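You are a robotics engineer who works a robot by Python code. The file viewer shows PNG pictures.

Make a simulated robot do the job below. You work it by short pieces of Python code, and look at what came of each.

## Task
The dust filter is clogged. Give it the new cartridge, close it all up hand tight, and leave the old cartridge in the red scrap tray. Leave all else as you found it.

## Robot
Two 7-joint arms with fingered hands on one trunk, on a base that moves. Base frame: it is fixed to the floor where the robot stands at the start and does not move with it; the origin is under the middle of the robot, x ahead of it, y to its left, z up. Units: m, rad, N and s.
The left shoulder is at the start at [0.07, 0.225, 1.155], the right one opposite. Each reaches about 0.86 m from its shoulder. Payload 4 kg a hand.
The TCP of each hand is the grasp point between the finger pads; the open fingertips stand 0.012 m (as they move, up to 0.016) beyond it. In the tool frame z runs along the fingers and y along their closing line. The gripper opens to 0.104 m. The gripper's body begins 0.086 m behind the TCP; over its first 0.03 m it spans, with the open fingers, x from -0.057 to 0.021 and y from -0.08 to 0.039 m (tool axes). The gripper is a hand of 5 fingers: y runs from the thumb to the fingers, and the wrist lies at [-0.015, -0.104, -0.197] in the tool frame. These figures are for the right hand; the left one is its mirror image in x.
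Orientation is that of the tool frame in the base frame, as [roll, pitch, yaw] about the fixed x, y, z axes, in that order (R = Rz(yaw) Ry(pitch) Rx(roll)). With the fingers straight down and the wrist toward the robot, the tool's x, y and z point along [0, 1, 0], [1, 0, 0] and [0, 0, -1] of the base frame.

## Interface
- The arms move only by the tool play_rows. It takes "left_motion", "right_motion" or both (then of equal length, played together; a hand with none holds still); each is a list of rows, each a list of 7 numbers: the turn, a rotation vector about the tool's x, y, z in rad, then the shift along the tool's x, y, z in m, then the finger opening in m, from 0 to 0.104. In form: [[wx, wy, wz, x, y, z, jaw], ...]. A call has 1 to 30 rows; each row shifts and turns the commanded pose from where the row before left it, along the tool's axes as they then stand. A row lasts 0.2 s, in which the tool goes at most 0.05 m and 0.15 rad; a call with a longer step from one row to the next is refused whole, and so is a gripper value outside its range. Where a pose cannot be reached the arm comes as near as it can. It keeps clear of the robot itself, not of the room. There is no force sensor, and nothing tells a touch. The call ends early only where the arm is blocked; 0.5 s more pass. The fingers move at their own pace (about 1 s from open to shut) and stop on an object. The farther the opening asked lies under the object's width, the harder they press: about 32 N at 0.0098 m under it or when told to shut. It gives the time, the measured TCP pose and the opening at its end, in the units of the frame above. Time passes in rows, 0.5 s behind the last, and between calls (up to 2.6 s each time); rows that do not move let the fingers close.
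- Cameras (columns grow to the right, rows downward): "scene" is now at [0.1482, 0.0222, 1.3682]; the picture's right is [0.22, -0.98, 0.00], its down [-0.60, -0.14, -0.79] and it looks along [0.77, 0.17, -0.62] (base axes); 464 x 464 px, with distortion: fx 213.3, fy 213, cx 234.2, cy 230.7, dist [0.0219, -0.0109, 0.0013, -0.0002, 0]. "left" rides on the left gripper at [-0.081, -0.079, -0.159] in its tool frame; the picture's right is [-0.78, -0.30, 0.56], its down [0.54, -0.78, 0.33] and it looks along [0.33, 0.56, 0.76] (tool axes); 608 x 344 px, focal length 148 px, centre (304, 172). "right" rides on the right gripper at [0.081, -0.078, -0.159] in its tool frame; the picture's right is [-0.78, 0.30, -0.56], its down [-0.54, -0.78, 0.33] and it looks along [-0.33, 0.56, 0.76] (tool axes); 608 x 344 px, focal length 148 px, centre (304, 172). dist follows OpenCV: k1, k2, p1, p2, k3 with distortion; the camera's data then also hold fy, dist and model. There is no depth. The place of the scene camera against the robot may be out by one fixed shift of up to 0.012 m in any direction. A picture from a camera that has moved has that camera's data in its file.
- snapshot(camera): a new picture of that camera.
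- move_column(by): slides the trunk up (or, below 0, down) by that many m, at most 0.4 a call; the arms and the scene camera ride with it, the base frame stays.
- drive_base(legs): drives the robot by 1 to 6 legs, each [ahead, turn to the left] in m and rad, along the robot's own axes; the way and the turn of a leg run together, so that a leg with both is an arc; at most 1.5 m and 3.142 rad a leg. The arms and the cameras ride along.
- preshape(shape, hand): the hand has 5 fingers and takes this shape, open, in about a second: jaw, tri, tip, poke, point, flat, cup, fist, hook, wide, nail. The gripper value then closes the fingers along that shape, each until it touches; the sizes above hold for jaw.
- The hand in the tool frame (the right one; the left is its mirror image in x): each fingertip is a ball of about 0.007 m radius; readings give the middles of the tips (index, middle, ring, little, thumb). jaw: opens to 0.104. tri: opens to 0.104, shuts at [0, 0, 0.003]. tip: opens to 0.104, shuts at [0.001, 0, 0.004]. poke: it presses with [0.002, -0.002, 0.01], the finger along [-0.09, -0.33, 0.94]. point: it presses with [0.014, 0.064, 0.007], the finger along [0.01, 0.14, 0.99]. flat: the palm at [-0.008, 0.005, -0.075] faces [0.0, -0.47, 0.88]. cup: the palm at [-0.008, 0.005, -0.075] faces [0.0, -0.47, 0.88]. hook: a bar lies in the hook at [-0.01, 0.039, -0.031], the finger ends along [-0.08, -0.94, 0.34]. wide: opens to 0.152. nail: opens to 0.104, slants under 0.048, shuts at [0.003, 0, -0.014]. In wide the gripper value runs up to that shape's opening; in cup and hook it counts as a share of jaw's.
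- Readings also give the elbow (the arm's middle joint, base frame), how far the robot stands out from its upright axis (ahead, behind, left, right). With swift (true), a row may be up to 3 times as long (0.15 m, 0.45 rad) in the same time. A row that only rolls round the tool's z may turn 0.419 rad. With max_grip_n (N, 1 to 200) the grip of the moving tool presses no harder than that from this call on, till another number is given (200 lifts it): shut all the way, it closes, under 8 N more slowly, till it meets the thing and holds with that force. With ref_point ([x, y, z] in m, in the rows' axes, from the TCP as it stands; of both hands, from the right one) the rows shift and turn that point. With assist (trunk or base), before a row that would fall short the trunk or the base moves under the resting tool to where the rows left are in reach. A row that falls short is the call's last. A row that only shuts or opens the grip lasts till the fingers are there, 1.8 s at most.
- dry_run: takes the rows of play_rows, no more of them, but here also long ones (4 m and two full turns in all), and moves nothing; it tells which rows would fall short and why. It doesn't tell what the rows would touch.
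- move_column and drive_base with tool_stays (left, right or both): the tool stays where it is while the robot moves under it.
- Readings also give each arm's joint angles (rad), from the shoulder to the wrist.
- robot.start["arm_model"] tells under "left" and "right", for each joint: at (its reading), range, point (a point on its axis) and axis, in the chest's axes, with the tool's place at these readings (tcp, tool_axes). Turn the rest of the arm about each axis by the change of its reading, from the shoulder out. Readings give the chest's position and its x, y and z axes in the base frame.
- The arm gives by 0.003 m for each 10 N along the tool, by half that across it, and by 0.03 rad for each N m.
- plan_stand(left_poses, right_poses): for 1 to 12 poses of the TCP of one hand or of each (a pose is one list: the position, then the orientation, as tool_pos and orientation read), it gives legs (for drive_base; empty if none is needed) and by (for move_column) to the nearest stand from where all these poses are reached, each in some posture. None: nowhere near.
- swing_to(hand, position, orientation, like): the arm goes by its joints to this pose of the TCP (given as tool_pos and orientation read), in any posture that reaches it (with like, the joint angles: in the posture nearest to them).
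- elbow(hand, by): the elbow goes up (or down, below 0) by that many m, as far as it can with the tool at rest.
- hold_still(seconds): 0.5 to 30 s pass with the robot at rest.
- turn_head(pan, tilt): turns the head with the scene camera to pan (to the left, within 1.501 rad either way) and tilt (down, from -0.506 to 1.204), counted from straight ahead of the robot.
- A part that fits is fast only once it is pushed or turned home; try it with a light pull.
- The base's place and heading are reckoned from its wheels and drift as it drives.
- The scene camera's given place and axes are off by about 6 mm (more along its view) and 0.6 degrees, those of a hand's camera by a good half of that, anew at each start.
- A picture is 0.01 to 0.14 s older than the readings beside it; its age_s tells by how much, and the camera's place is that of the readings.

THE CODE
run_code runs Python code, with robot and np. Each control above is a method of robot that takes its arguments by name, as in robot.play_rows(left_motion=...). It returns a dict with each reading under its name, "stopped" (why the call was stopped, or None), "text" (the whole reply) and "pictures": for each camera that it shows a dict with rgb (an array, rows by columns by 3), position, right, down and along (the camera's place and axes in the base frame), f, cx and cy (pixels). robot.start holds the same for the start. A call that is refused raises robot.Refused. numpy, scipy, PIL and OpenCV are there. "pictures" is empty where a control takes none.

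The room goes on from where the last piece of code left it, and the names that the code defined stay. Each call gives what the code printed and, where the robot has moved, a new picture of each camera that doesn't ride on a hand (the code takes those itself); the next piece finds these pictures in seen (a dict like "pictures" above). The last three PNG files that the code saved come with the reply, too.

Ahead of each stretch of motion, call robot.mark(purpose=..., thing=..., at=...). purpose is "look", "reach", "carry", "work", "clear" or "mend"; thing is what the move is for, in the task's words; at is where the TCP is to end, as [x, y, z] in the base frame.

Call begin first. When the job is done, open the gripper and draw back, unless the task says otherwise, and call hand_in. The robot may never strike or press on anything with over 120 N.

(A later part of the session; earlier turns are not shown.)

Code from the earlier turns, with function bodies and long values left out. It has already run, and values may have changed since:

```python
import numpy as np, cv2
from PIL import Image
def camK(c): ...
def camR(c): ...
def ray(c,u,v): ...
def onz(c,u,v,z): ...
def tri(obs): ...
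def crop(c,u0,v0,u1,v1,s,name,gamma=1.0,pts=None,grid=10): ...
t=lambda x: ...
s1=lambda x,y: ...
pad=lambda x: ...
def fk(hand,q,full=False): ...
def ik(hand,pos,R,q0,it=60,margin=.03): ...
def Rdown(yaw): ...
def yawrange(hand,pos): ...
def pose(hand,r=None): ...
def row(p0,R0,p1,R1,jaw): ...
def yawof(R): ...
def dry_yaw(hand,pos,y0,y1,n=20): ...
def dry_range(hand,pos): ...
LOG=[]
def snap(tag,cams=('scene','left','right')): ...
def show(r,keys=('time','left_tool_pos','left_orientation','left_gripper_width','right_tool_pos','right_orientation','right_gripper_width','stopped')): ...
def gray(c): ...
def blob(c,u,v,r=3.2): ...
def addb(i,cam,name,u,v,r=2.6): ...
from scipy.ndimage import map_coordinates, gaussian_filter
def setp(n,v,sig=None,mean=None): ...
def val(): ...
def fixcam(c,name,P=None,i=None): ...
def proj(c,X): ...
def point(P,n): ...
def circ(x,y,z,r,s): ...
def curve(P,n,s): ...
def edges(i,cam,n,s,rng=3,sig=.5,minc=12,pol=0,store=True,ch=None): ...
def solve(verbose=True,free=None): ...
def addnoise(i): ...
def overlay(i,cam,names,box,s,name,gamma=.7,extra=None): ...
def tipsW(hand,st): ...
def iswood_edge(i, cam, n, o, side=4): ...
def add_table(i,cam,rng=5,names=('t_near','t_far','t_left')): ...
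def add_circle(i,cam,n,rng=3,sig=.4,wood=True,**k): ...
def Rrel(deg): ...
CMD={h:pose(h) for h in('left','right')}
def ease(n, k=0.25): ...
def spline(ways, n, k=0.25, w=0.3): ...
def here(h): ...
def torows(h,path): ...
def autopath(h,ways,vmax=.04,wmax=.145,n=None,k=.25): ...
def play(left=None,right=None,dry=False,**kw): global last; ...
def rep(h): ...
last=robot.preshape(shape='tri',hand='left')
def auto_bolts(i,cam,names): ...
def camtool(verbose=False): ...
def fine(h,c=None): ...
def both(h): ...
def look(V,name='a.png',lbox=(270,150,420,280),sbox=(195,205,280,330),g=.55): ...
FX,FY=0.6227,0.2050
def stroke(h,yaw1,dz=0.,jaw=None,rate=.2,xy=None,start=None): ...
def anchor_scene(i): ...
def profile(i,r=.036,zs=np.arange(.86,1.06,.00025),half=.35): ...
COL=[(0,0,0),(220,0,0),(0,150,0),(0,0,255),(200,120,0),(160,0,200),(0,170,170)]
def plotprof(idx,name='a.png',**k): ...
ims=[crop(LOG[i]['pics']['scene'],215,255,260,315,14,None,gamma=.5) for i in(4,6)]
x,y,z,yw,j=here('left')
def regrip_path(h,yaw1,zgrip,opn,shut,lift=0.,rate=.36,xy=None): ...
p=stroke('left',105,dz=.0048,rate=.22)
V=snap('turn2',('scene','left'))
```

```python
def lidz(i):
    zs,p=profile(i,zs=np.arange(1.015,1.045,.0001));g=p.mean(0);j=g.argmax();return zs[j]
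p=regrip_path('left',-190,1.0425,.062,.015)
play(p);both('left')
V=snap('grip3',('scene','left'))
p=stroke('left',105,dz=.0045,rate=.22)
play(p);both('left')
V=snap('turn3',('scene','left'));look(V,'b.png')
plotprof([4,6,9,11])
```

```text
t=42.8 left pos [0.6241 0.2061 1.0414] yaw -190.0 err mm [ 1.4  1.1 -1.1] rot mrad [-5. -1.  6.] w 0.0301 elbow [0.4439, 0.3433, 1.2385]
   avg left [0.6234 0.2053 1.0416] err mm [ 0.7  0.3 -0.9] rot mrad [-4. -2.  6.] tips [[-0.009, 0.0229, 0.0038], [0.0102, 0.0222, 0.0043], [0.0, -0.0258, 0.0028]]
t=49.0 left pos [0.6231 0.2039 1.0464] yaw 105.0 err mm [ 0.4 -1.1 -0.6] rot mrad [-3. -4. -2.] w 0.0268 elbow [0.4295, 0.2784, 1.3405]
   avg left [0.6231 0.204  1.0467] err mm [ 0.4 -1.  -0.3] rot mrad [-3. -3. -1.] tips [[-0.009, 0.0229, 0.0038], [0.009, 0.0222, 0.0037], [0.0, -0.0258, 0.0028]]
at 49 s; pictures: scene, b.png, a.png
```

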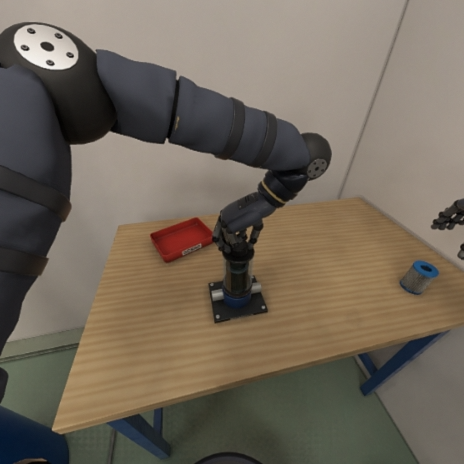

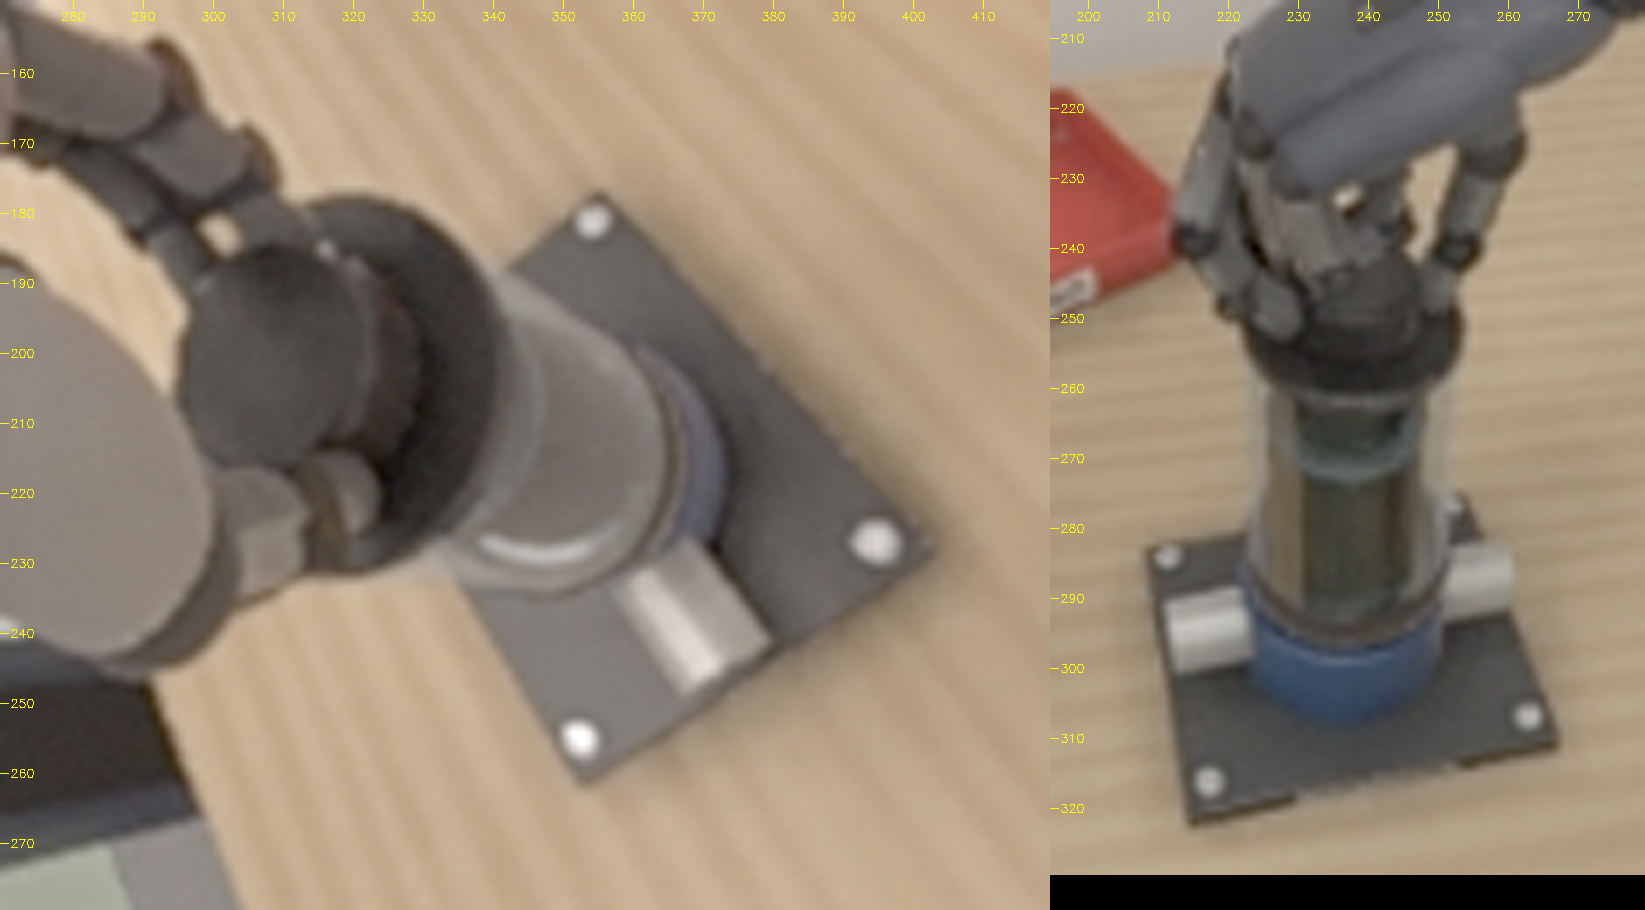

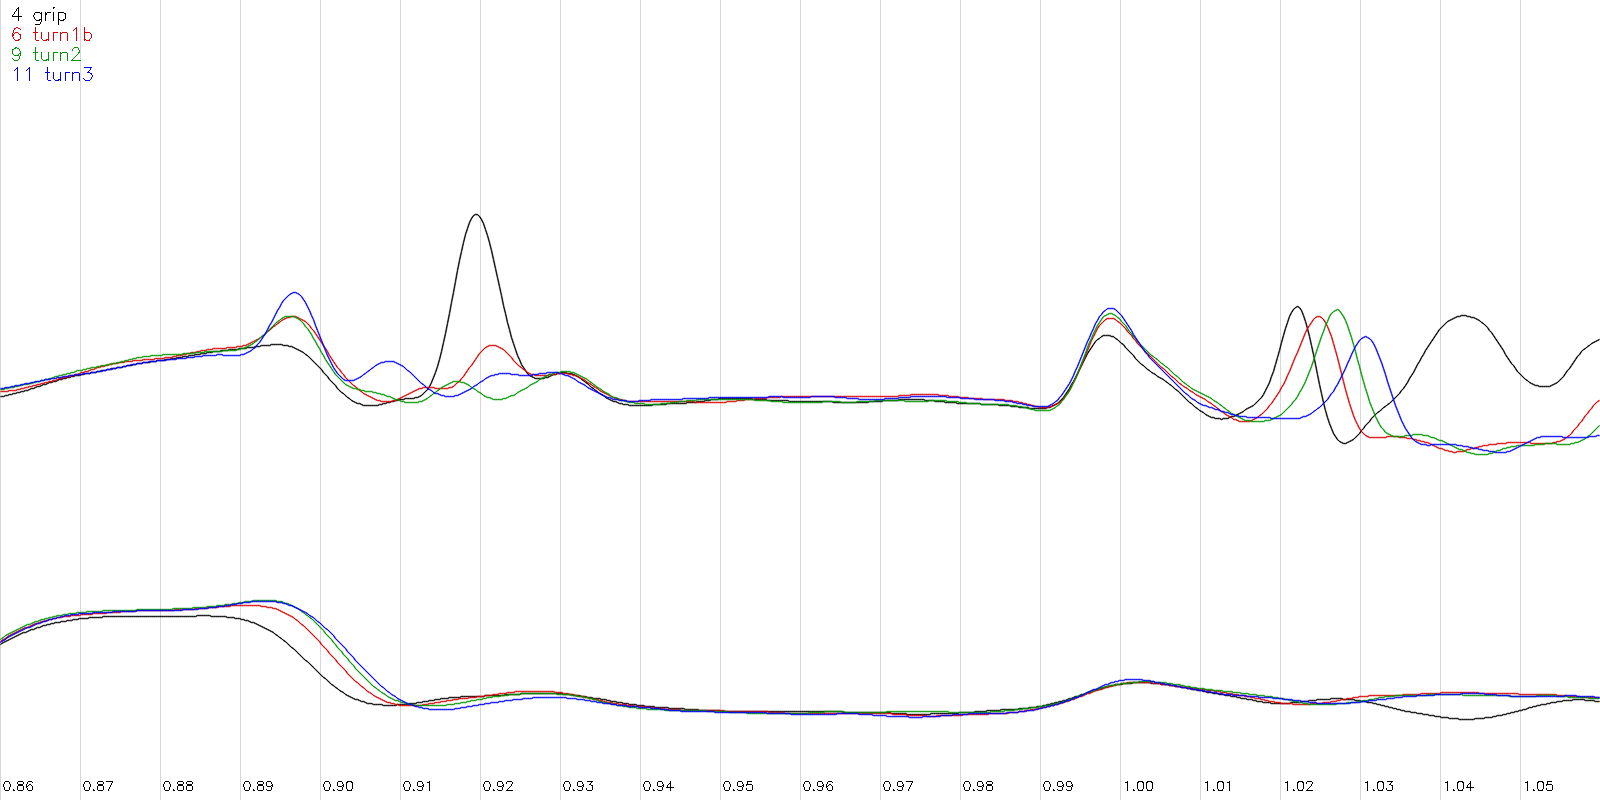

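```python
for i,names in((5,['nl','fl','fr']),(6,['fr','nr','nl']),(9,['fr','nr','nl']),(11,['fr','nr','nl'])):
    c=fixcam(LOG[i]['pics']['left'],'left');print(i,{n:proj(c,point(val(),n))[0].round(0) for n in('nl','nr','fl','fr')})
BOWL=np.array([.506,.359])
robot.mark(purpose='carry',thing='filter bowl',at=[.506,.359,.99])
x,y,z,yw,j=here('left')
up=lambda:autopath('left',[[x,y+.0005,1.10,80,j],[x,y+.0005,1.185,20,j]],vmax=.018,wmax=.13)
r=play(np.vstack([up(),autopath('left',[[*BOWL,1.0,-40,j]],n=3)[-1:]]),dry=True)
play([[x,y+.0005,z+.003,yw,j],[x,y+.0005,z+.006,yw,j]]);p,R=both('left')
if CMD['left'][0][2]-p[2]<.002 and 'every row' in r['text']:
    play(up());both('left')
V=snap('bowl_up',('scene','left'));look(V,'b.png',sbox=(195,150,280,330))
```

```text
5 {'nl': array([373., 185.]), 'nr': array([324., 202.]), 'fl': array([394., 234.]), 'fr': array([334., 246.])}
6 {'nl': array([322., 208.]), 'nr': array([352., 257.]), 'fl': array([354., 182.]), 'fr': array([395., 228.])}
9 {'nl': array([322., 207.]), 'nr': array([352., 256.]), 'fl': array([354., 181.]), 'fr': array([394., 227.])}
11 {'nl': array([323., 207.]), 'nr': array([353., 255.]), 'fl': array([354., 181.]), 'fr': array([395., 227.])}
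dry 15 every row is in reach
left fingertips at the last pose, as now bent (base frame): [[0.527, 0.344, 0.996], [0.53, 0.362, 0.996], [0.508, 0.384, 1.065], [0.511, 0.395, 1.071], [0.481, 0.365, 0.997]]
t=50.0 left pos [0.6246 0.2051 1.0525] yaw 105.0 err mm [ 1.9 -0.4 -0.5] rot mrad [-1. -2. -1.] w 0.0268 elbow [0.4307, 0.2788, 1.3418]
   avg left [0.6238 0.2046 1.0523] err mm [ 1.1 -0.9 -0.7] rot mrad [-3. -3. -2.] tips [[-0.009, 0.0229, 0.0038], [0.009, 0.0222, 0.0037], [0.0, -0.0258, 0.0028]]
t=53.3 left pos [0.6238 0.2049 1.1847] yaw 20.0 err mm [ 1.1 -0.6 -0.3] rot mrad [ 1.  0. -1.] w 0.0161 elbow [0.3168, 0.356, 1.3792]
   avg left [0.6228 0.2046 1.184 ] err mm [ 0.1 -0.9 -1. ] rot mrad [1. 1. 0.] tips [[-0.0096, 0.0143, 0.0028], [0.009, 0.0138, 0.0044], [-0.0006, -0.0152, 0.0035]]
at 53 s; pictures: scene, b.png
```

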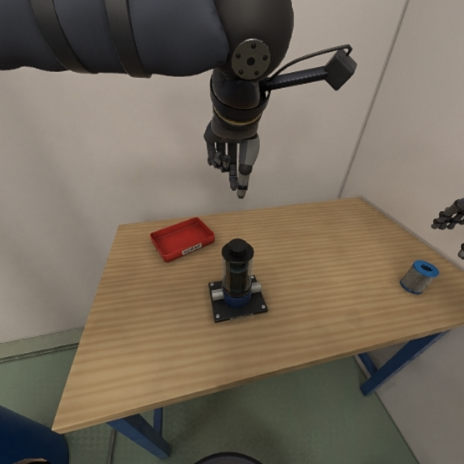

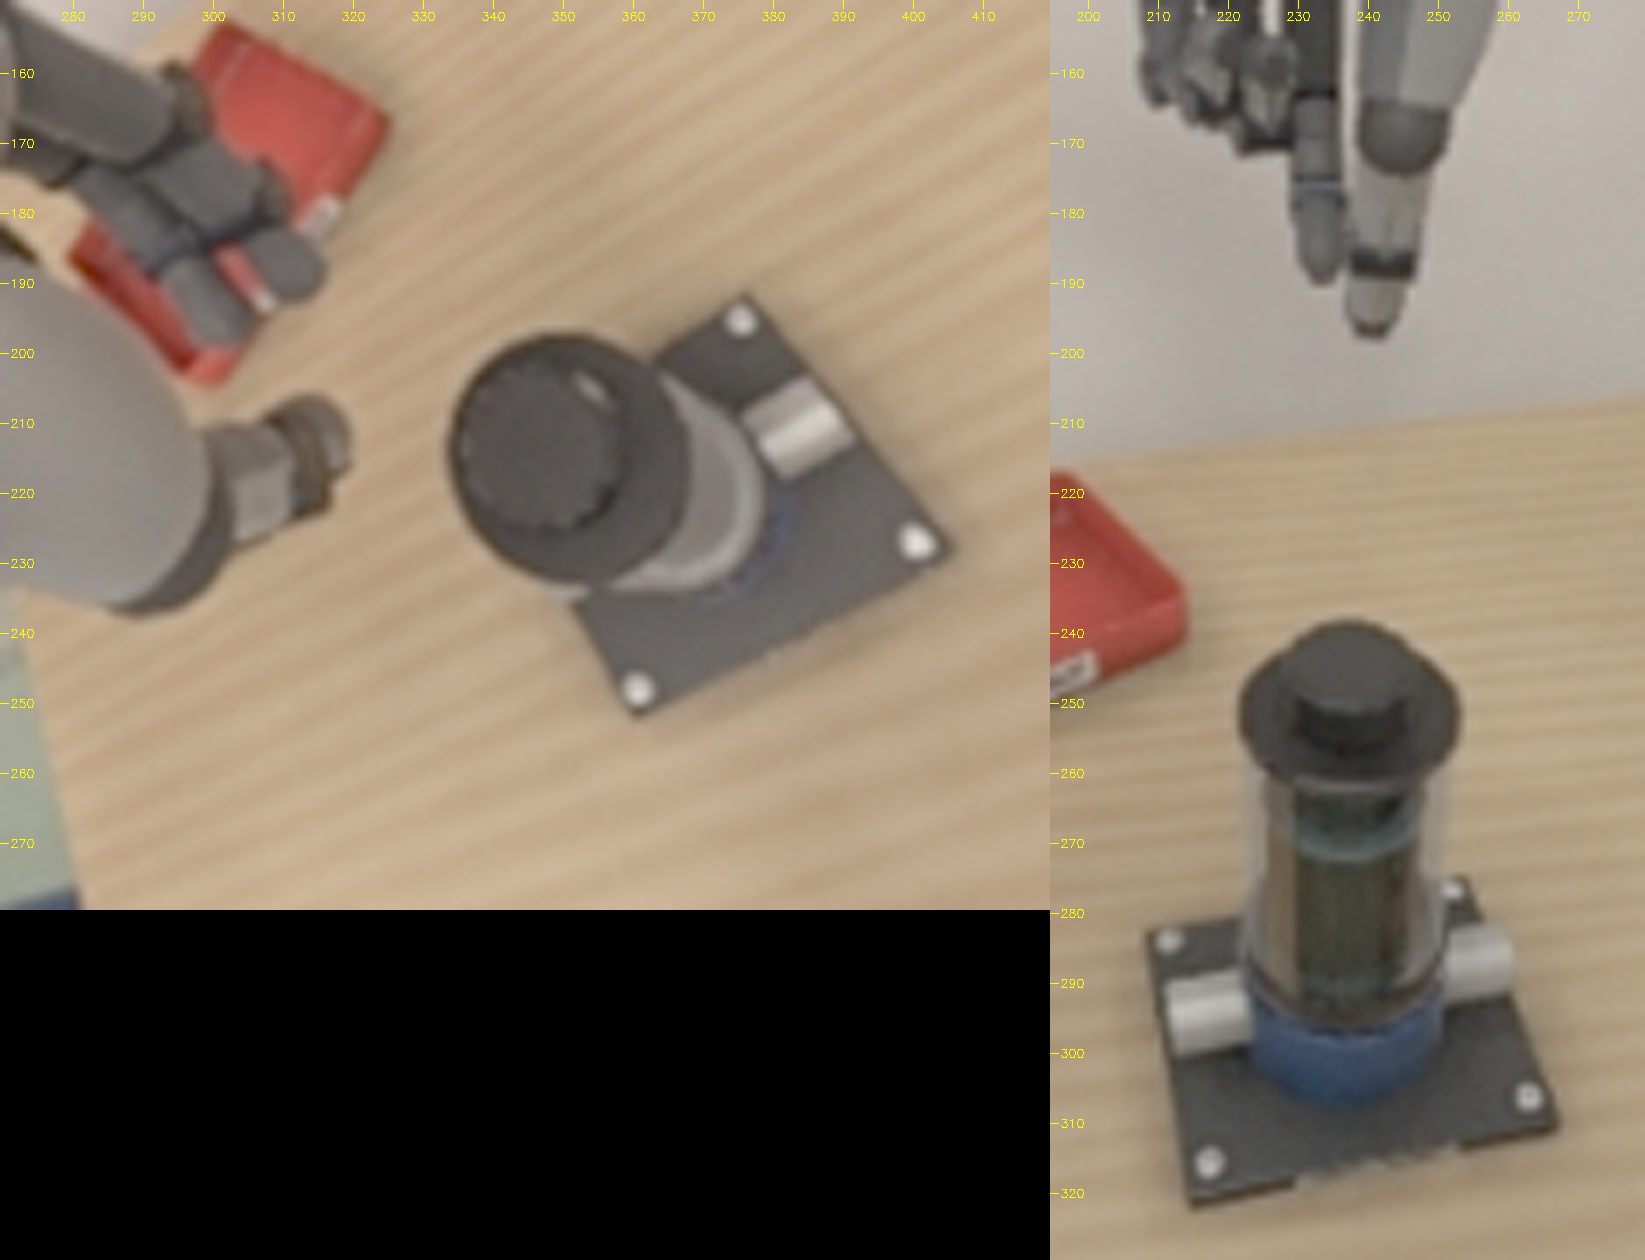

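```python
plotprof([4,9,11,12])
for i in(1,4,6,9,11,12):
    zs,p=profile(i,zs=np.arange(1.018,1.0345,.0001));print(i,LOG[i]['tag'],round(zs[p.mean(0).argmax()],4))
ims=[crop(LOG[i]['pics']['scene'],215,235,260,315,11,None,gamma=.5) for i in(1,11,12)]
Image.fromarray(np.hstack(ims)).save('b.png')
robot.snapshot(camera='scene');
```

```text
1 stand 1.0228
4 grip 1.0222
6 turn1b 1.0249
9 turn2 1.0271
11 turn3 1.0308
12 bowl_up 1.0289
at 53 s; pictures: a.png, b.png
```

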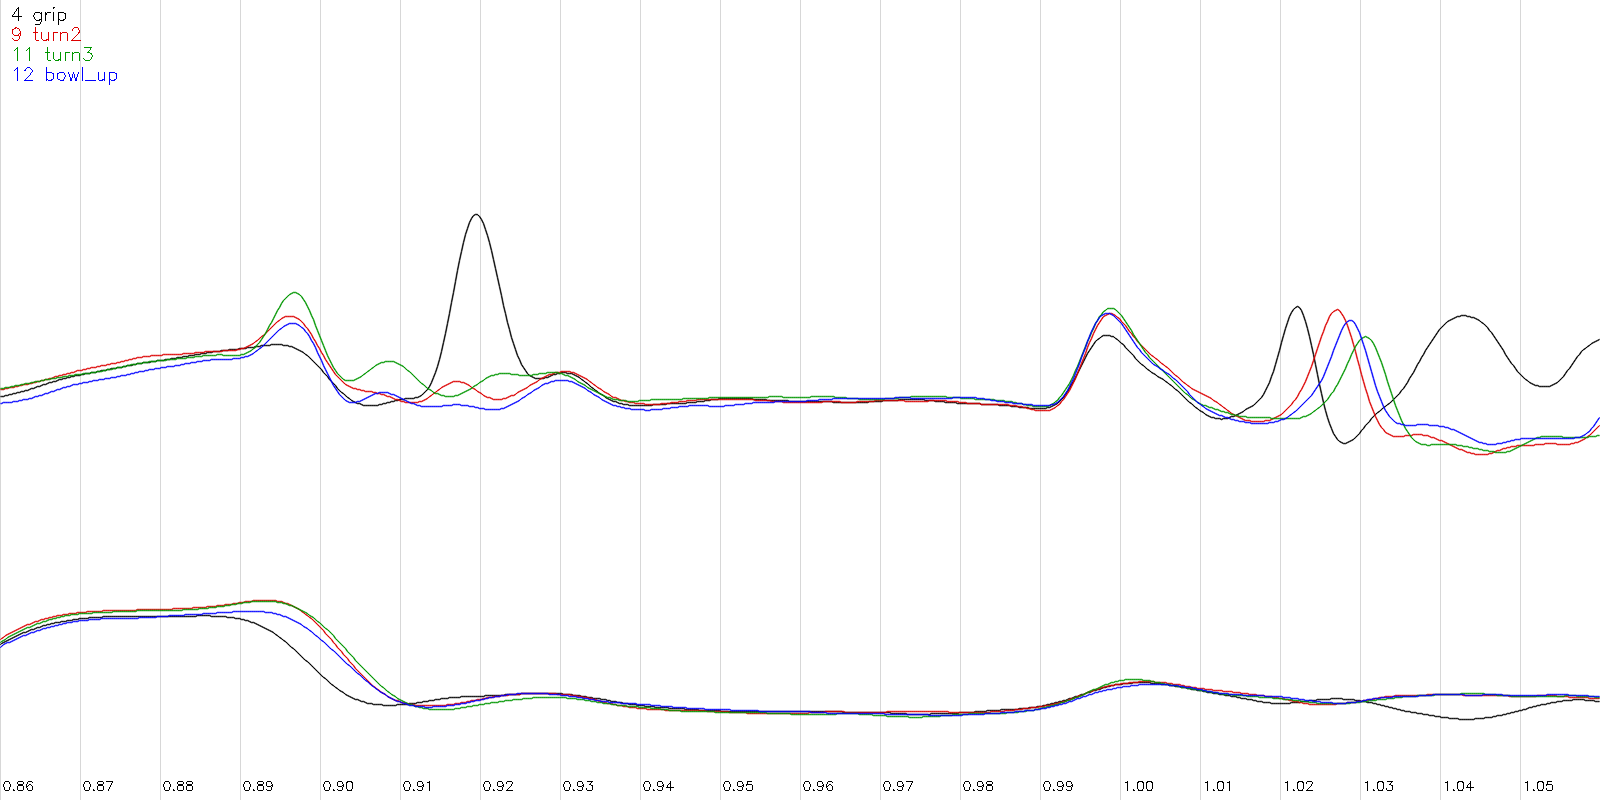

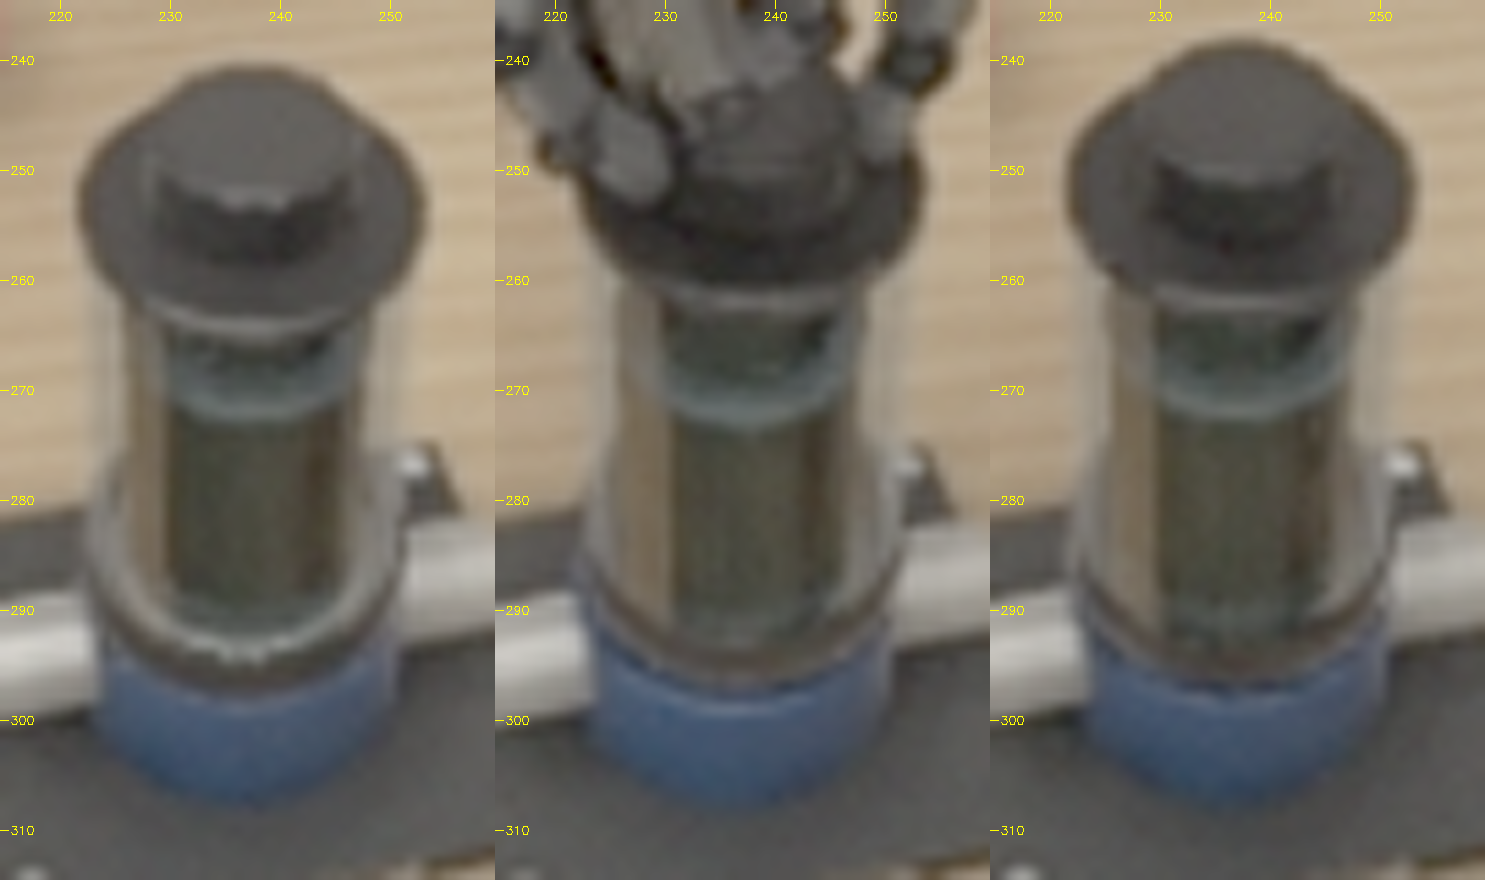

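```python
print(last['left_joint angles'],last['trunk travel left (down, up)'])
robot.mark(purpose='mend',thing='filter bowl',at=[FX,FY,1.043])
p=autopath('left',[[FX,FY+.0005,1.12,-40,.06],[FX,FY+.0005,1.07,-85,.064],[FX,FY+.0005,1.043,-90,.062]],vmax=.02)
p=np.vstack([p,p[-1],[*p[-1][:4],.015]])
play(p);both('left')
snap('grip4',('scene','left'))
p=stroke('left',-20,dz=.004,rate=.145)
play(p);both('left')
V=snap('turn4',('scene','left'));look(V,'b.png')
for i in(12,13,14):
    zs,pp=profile(i,zs=np.arange(1.018,1.037,.0001));print(i,LOG[i]['tag'],round(zs[pp.mean(0).argmax()],4))
plotprof([11,12,13,14]);print(last['left_joint angles'])
```

```text
[2.426, 0.45, -1.841, 1.836, 1.691, -1.56, 1.627] [-0.65, 0.29]
t=58.4 left pos [0.6222 0.2052 1.0418] yaw -90.0 err mm [-0.5 -0.3 -1.2] rot mrad [-3. -2.  2.] w 0.0306 elbow [0.3203, 0.4507, 1.2029]
   avg left [0.6227 0.2048 1.0424] err mm [ 0.  -0.7 -0.6] rot mrad [-1. -2.  1.] tips [[-0.0088, 0.0232, 0.0042], [0.0103, 0.0233, 0.0042], [0.0001, -0.0249, 0.0026]]
t=60.9 left pos [0.6254 0.2046 1.0474] yaw -20.0 err mm [ 2.7 -0.9  0.4] rot mrad [ 0. -5.  6.] w 0.0264 elbow [0.3088, 0.4396, 1.2775]
   avg left [0.6241 0.2046 1.0471] err mm [ 1.4 -0.9  0.1] rot mrad [ 2. -4.  6.] tips [[-0.0082, 0.0243, 0.0047], [0.0111, 0.0232, 0.004], [-0.0012, -0.0239, 0.0032]]
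12 bowl_up 1.0289
13 grip4 1.0279
14 turn4 1.0311
[2.066, 0.717, -1.834, 2.124, 1.326, -1.126, 1.168]
at 61 s; pictures: scene, b.png, a.png
```

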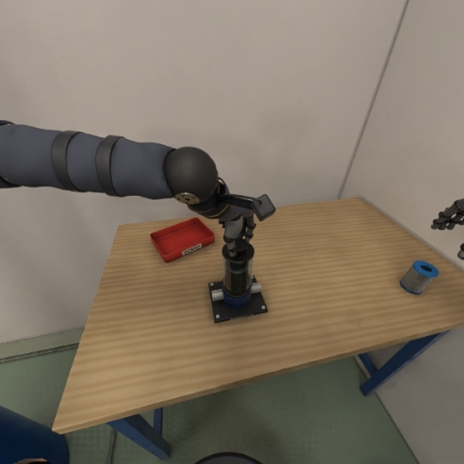

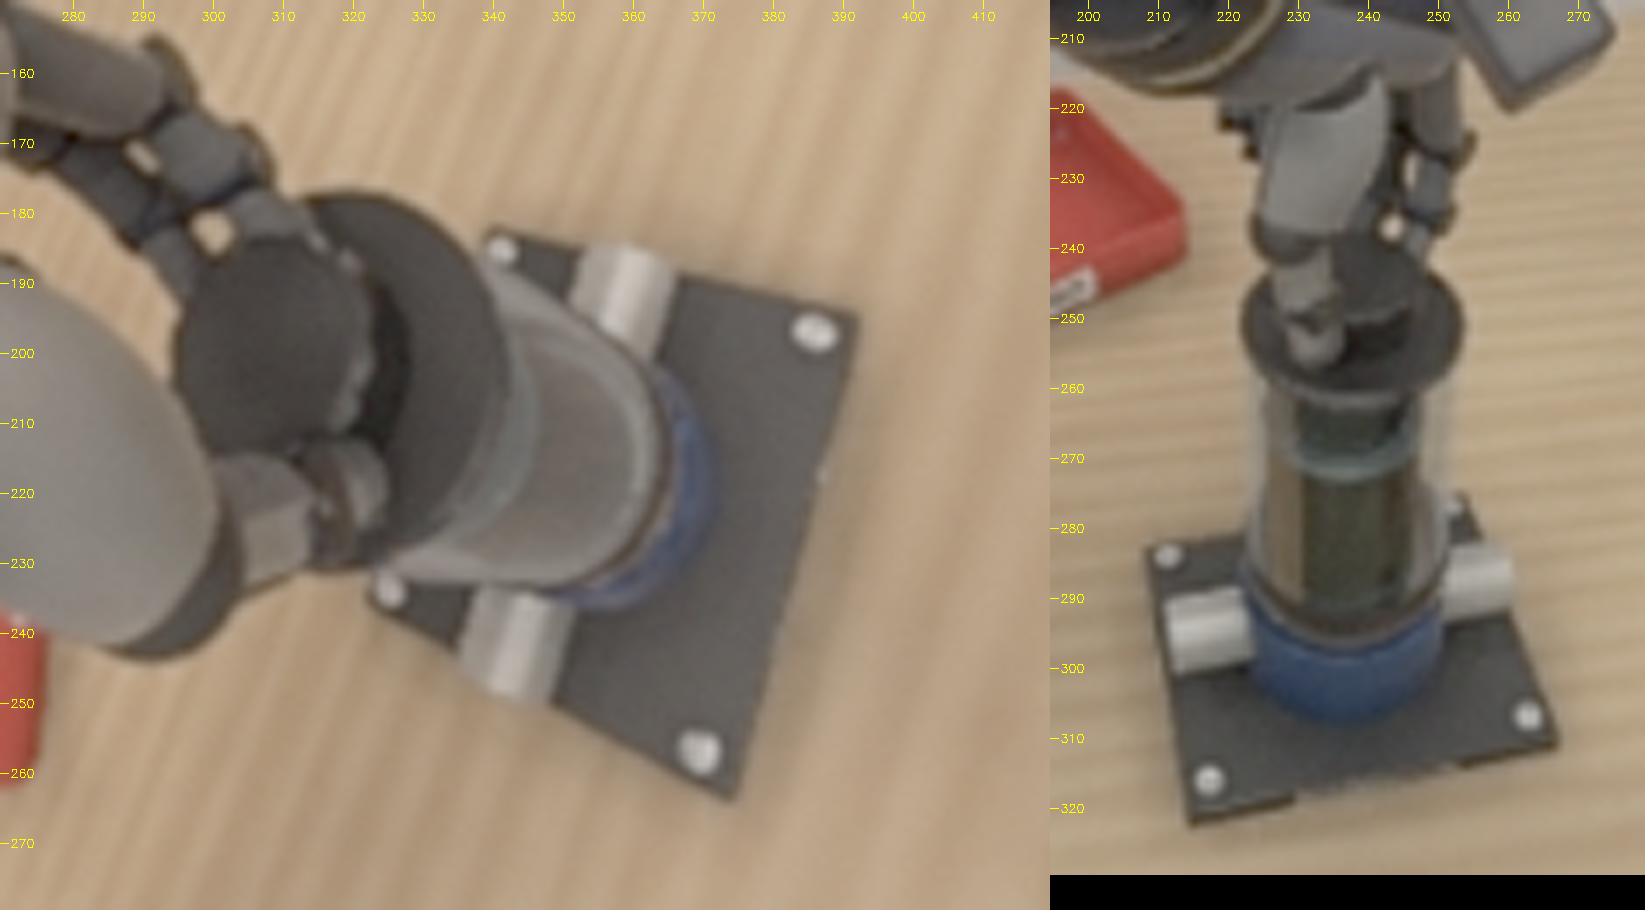

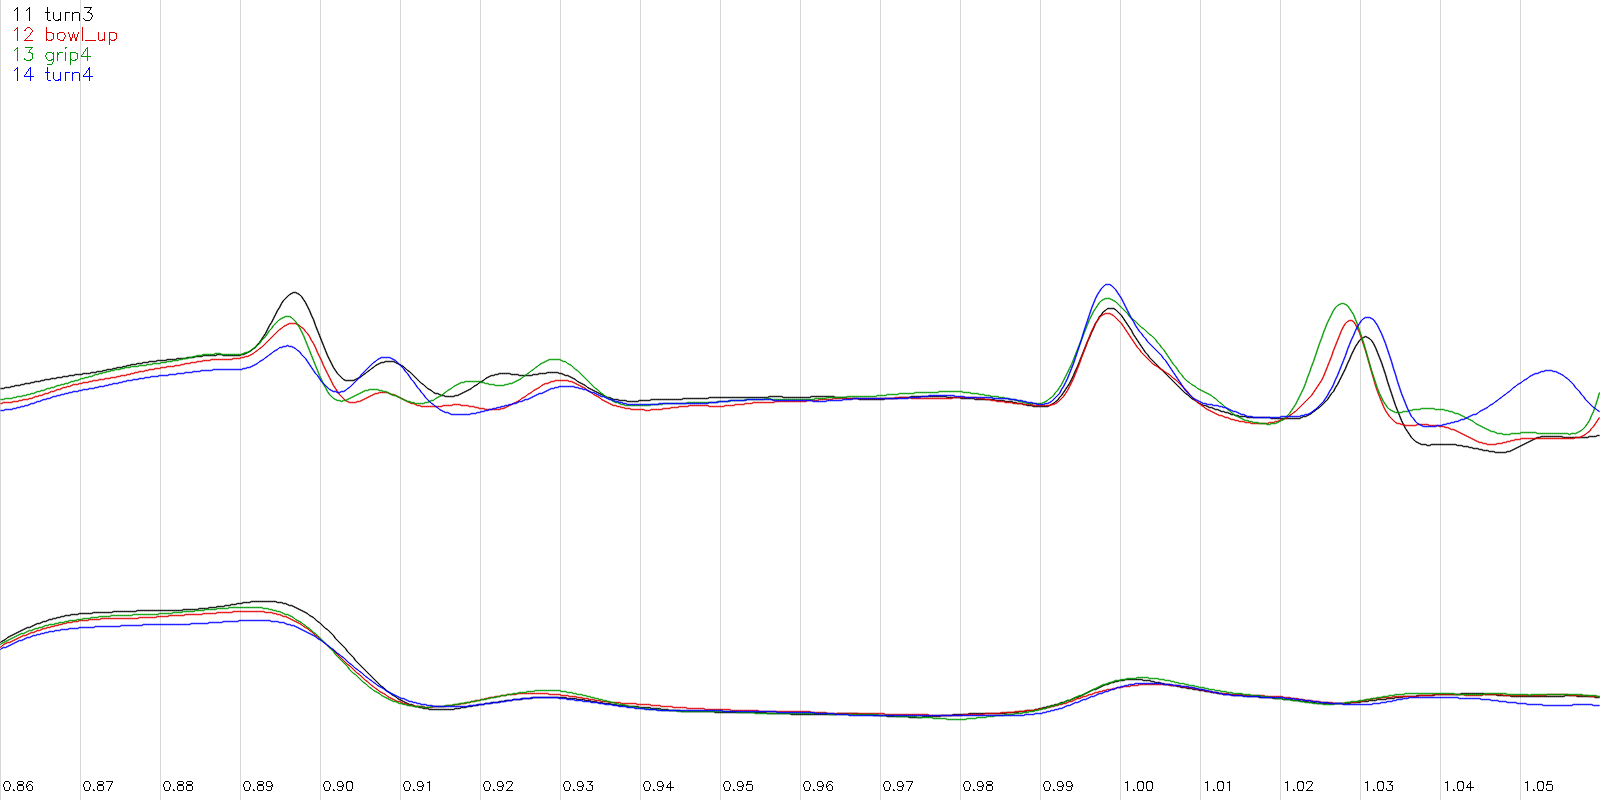

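```python
robot.mark(purpose='carry',thing='filter bowl',at=[.506,.359,.99])
x,y,z,yw,j=here('left')
play(autopath('left',[[x-.0008,y+.0005,z+.02,yw,j]],vmax=.005));both('left')
V=snap('lift1',('scene','left'));look(V,'b.png')
def axpts(specs,cx=None,cy=None,n=36):
    return np.vstack([circ(FX if cx is None else cx,FY if cy is None else cy,z,r,np.linspace(0,2*np.pi,n,endpoint=False)) for z,r in specs])
i=len(LOG)-1
c=anchor_scene(i);crop(c,210,220,265,315,11,'a.png',gamma=.5,pts=proj(c,axpts([(.899,.037),(.899+.0284,.037),(1.0226+.0284,.0365)])))
```

```text
t=62.3 left pos [0.624  0.2043 1.0672] yaw -20.0 err mm [ 2.1 -1.7  0.2] rot mrad [-1. -5.  4.] w 0.0263 elbow [0.3064, 0.4371, 1.2851]
   avg left [0.6231 0.2046 1.0668] err mm [ 1.2 -1.4 -0.2] rot mrad [ 0. -5.  4.] tips [[-0.0098, 0.0226, 0.0035], [0.0081, 0.0238, 0.0045], [0.0018, -0.025, 0.0034]]
at 62 s; pictures: scene, b.png, a.png
```

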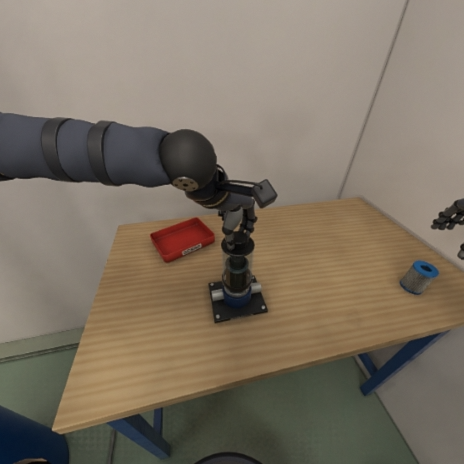

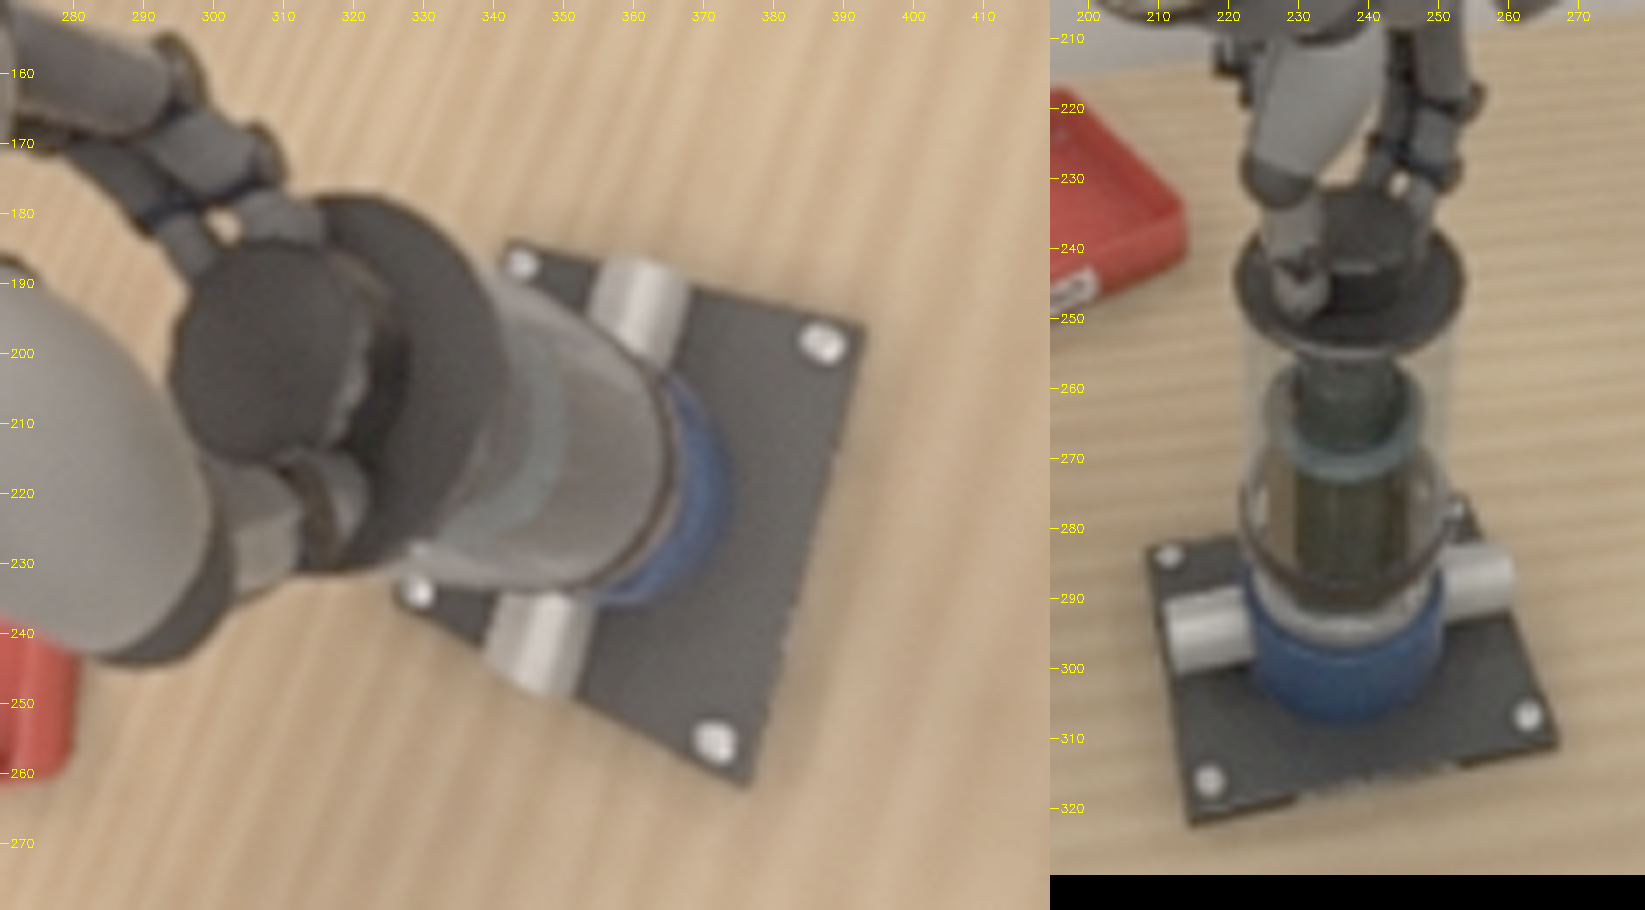

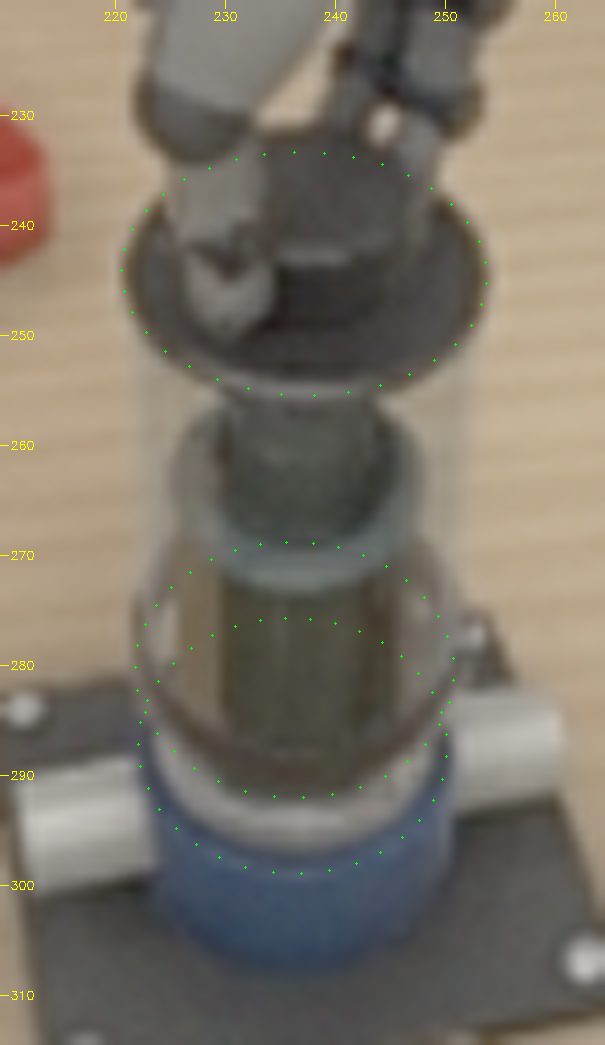

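```python
x,y,z,yw,j=here('left');ok=True
for zt in(1.108,1.122,1.136,1.185):
    play(autopath('left',[[x,y+.0004,zt,yw,j]],vmax=.009))
    if CMD['left'][0][2]-last['left_tool_pos'][2]>.0025 or last['left_gripper_width']<.022: ok=False;break
    if zt==1.108: snap('lift2',('scene','left'))
both('left');print(ok)
V=snap('lift3',('scene','left'));look(V,'b.png',sbox=(195,165,280,330))
```

```text
t=64.0 left pos [0.6229 0.2056 1.1078] yaw -20.0 err mm [ 1.  -0.8 -0.2] rot mrad [-1. -5.  4.] w 0.0268 elbow [0.2963, 0.4289, 1.2995]
t=64.8 left pos [0.6233 0.205  1.1222] yaw -20.0 err mm [ 1.4 -1.4  0.2] rot mrad [-1. -5.  4.] w 0.0268 elbow [0.2944, 0.4288, 1.3022]
t=65.7 left pos [0.6223 0.2064 1.136 ] yaw -20.0 err mm [0.4 0.  0. ] rot mrad [-1. -5.  4.] w 0.0268 elbow [0.2962, 0.428, 1.3098]
t=67.6 left pos [0.6233 0.2059 1.1839] yaw -20.0 err mm [ 1.4 -0.5 -1.1] rot mrad [-1. -5.  4.] w 0.0267 elbow [0.289, 0.4175, 1.3257]
   avg left [0.6224 0.2058 1.1846] err mm [ 0.5 -0.6 -0.4] rot mrad [ 0. -5.  4.] tips [[-0.0084, 0.0226, 0.0041], [0.009, 0.0233, 0.0037], [0.0014, -0.025, 0.0034]]
True
at 68 s; pictures: scene, b.png
```

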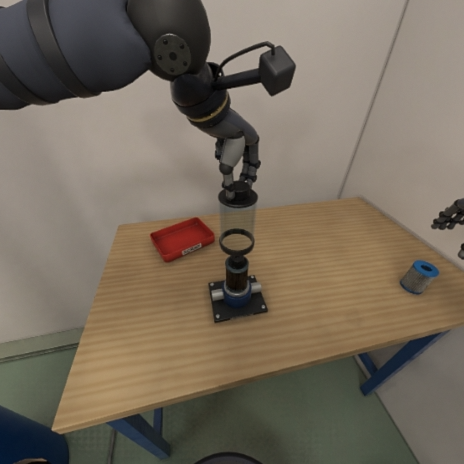

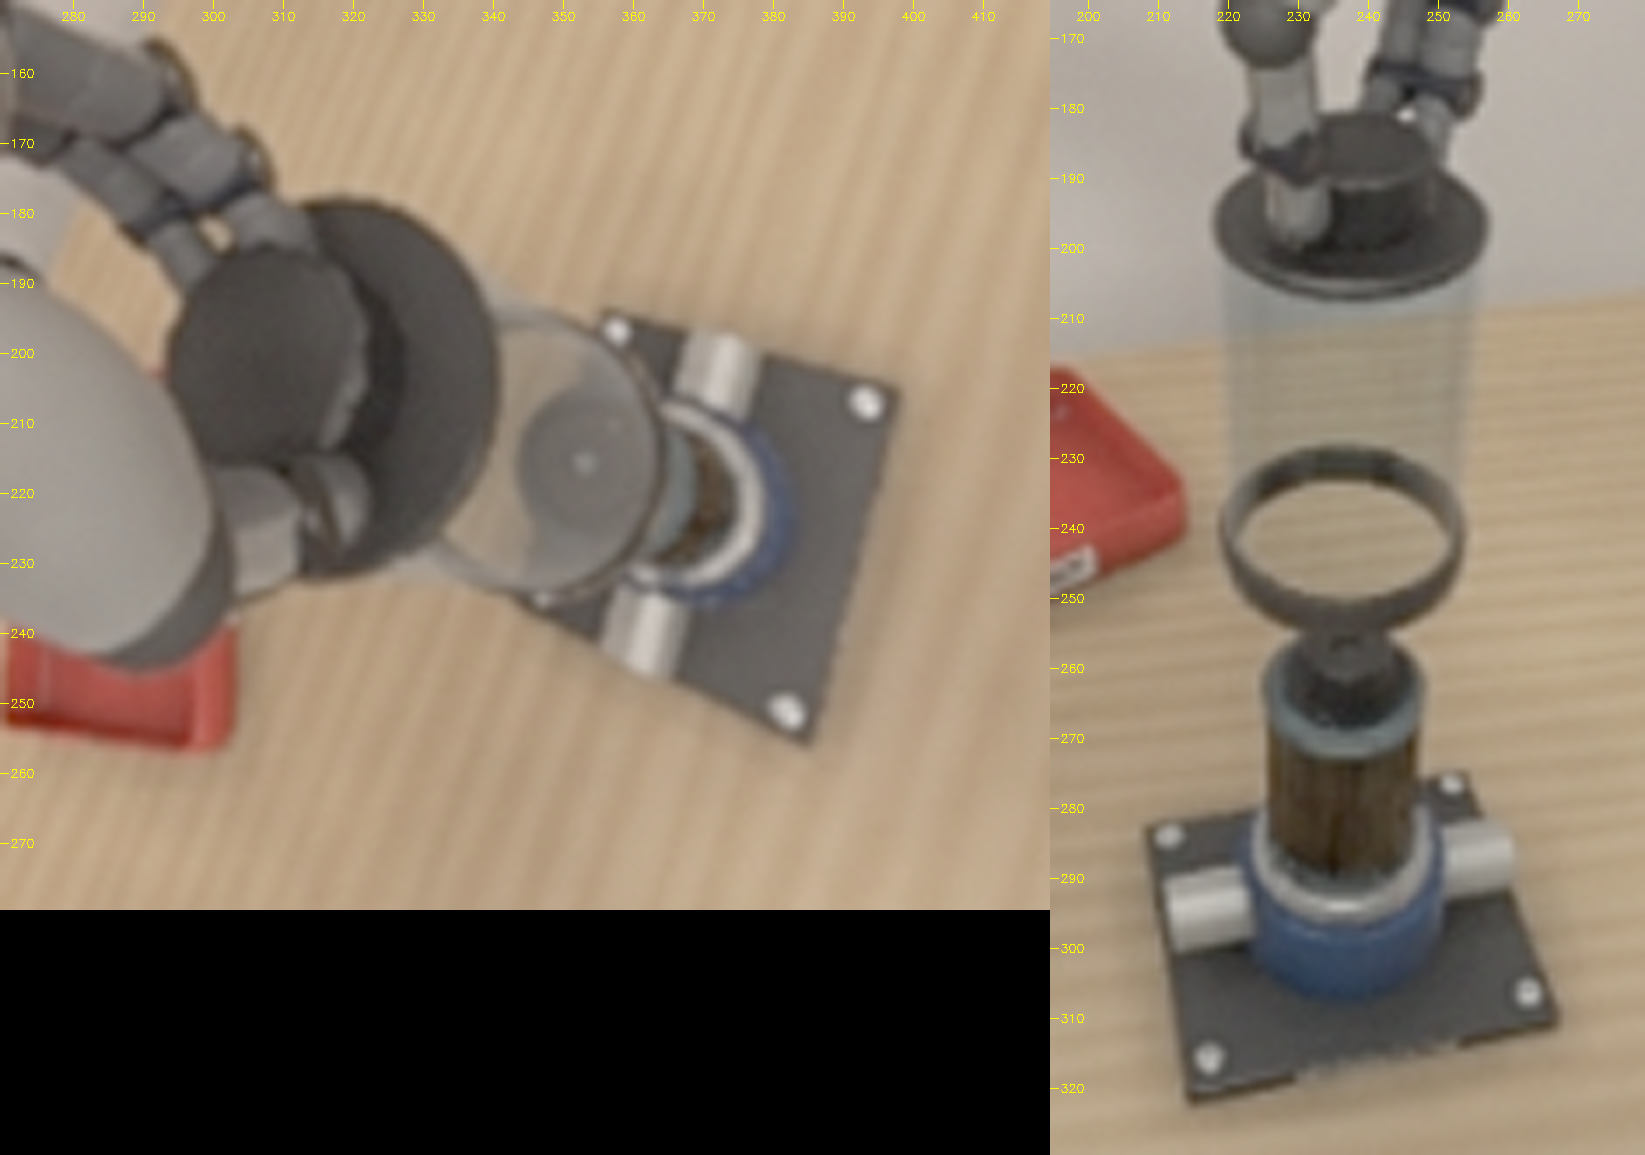

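```python
print([(k,l['tag']) for k,l in enumerate(LOG)])
def addnoise(i):
    for cam in LOG[i]['pics']: setp(f'n_{i}_{cam}',np.zeros(6),[.001]*3+[.0006]*3)
for i,names in((5,['nl','fl','fr']),(6,['fr','nr','fl']),(12,['fr','nr','nl']),(14,['fr','nr','nl']),(17,['fr','nr','nl'])):
    setp(f'n_{i}_left',np.zeros(6),[.001]*3+[.0006]*3);auto_bolts(i,'left',names);add_table(i,'left',rng=3)
solve(False)
i=17;c=anchor_scene(i);zt=1.1846
a=crop(c,210,175,265,315,8,None,gamma=.5,pts=proj(c,axpts([(zt-.139,.037),(zt-.127,.037),(zt-.0155,.0365),(.899,.037),(.985,.028),(1.008,.016)],n=24)))
cl=fixcam(LOG[i]['pics']['left'],'left',None,i)
b=crop(cl,290,150,402,290,8,None,gamma=.5,pts=proj(cl,axpts([(zt-.139,.037),(zt-.0155,.0365),(.899,.037),(.985,.028),(1.008,.016)],n=24)))
Image.fromarray(np.hstack([a,b])).save('a.png')
robot.snapshot(camera='scene');
```

```text
[(0, 'start'), (1, 'stand'), (2, 'mid'), (3, 'hover'), (4, 'grip'), (5, 'turn1'), (6, 'turn1b'), (7, 'pull1'), (8, 'grip2'), (9, 'turn2'), (10, 'grip3'), (11, 'turn3'), (12, 'bowl_up'), (13, 'grip4'), (14, 'turn4'), (15, 'lift1'), (16, 'lift2'), (17, 'lift3')]
5 left nl [-0.2 -0.1]
5 left fl [-0.1 -0.2]
5 left fr [ 0. -0.]
6 left fr [-0.7 -0.2]
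6 left nr [-0.7 -0.4]
6 left fl [-0.9  0.2]
12 left fr [-0.   0.7]
12 left nr [0.1 0.4]
12 left nl [-0.   0.6]
14 left fr [-0.4 -0.1]
14 left nr [-0.5  0.3]
14 left nl [-0.2  0.5]
17 left fr [-0.1  0.1]
17 left nr [-0.3  0.4]
17 left nl [-0.   0.3]
cam_scene [ 0.0034 -0.014   0.0007  0.0019  0.0087 -0.0038] +- [0.0014 0.0019 0.0015 0.0011 0.0019 0.0016]
cam_left [-0.0006  0.0067 -0.0015 -0.0028 -0.0011  0.0044] +- [0.0012 0.001  0.0015 0.0012 0.0008 0.0016]
cam_right [ 0.0009 -0.0042  0.0045 -0.0002  0.0001 -0.0006] +- [0.0016 0.0015 0.0018 0.0013 0.001  0.0017]
base0 [-0.0003 -0.0024  0.0005] +- [0.0011 0.0006 0.0009]
plate [ 0.6225  0.2049  0.8638 -0.6924  0.0602  0.0503] +- [0.0003 0.0003 0.0023 0.0023 0.0002 0.0002]
lid [1.0214 0.0369] +- [0.0022 0.0001]
knob [1.058 0.02 ] +- [0.05 0.05]
table [ 0.2082  0.3018  0.8504 -0.6935  1.0829  0.6206] +- [0.0011 0.0008 0.0024 0.0018 0.1561 0.0016]
cart [ 0.9674 -0.1737  0.9295  0.0281] +- [0.0012 0.0011 0.0024 0.0002]
at 68 s; pictures: a.png
```

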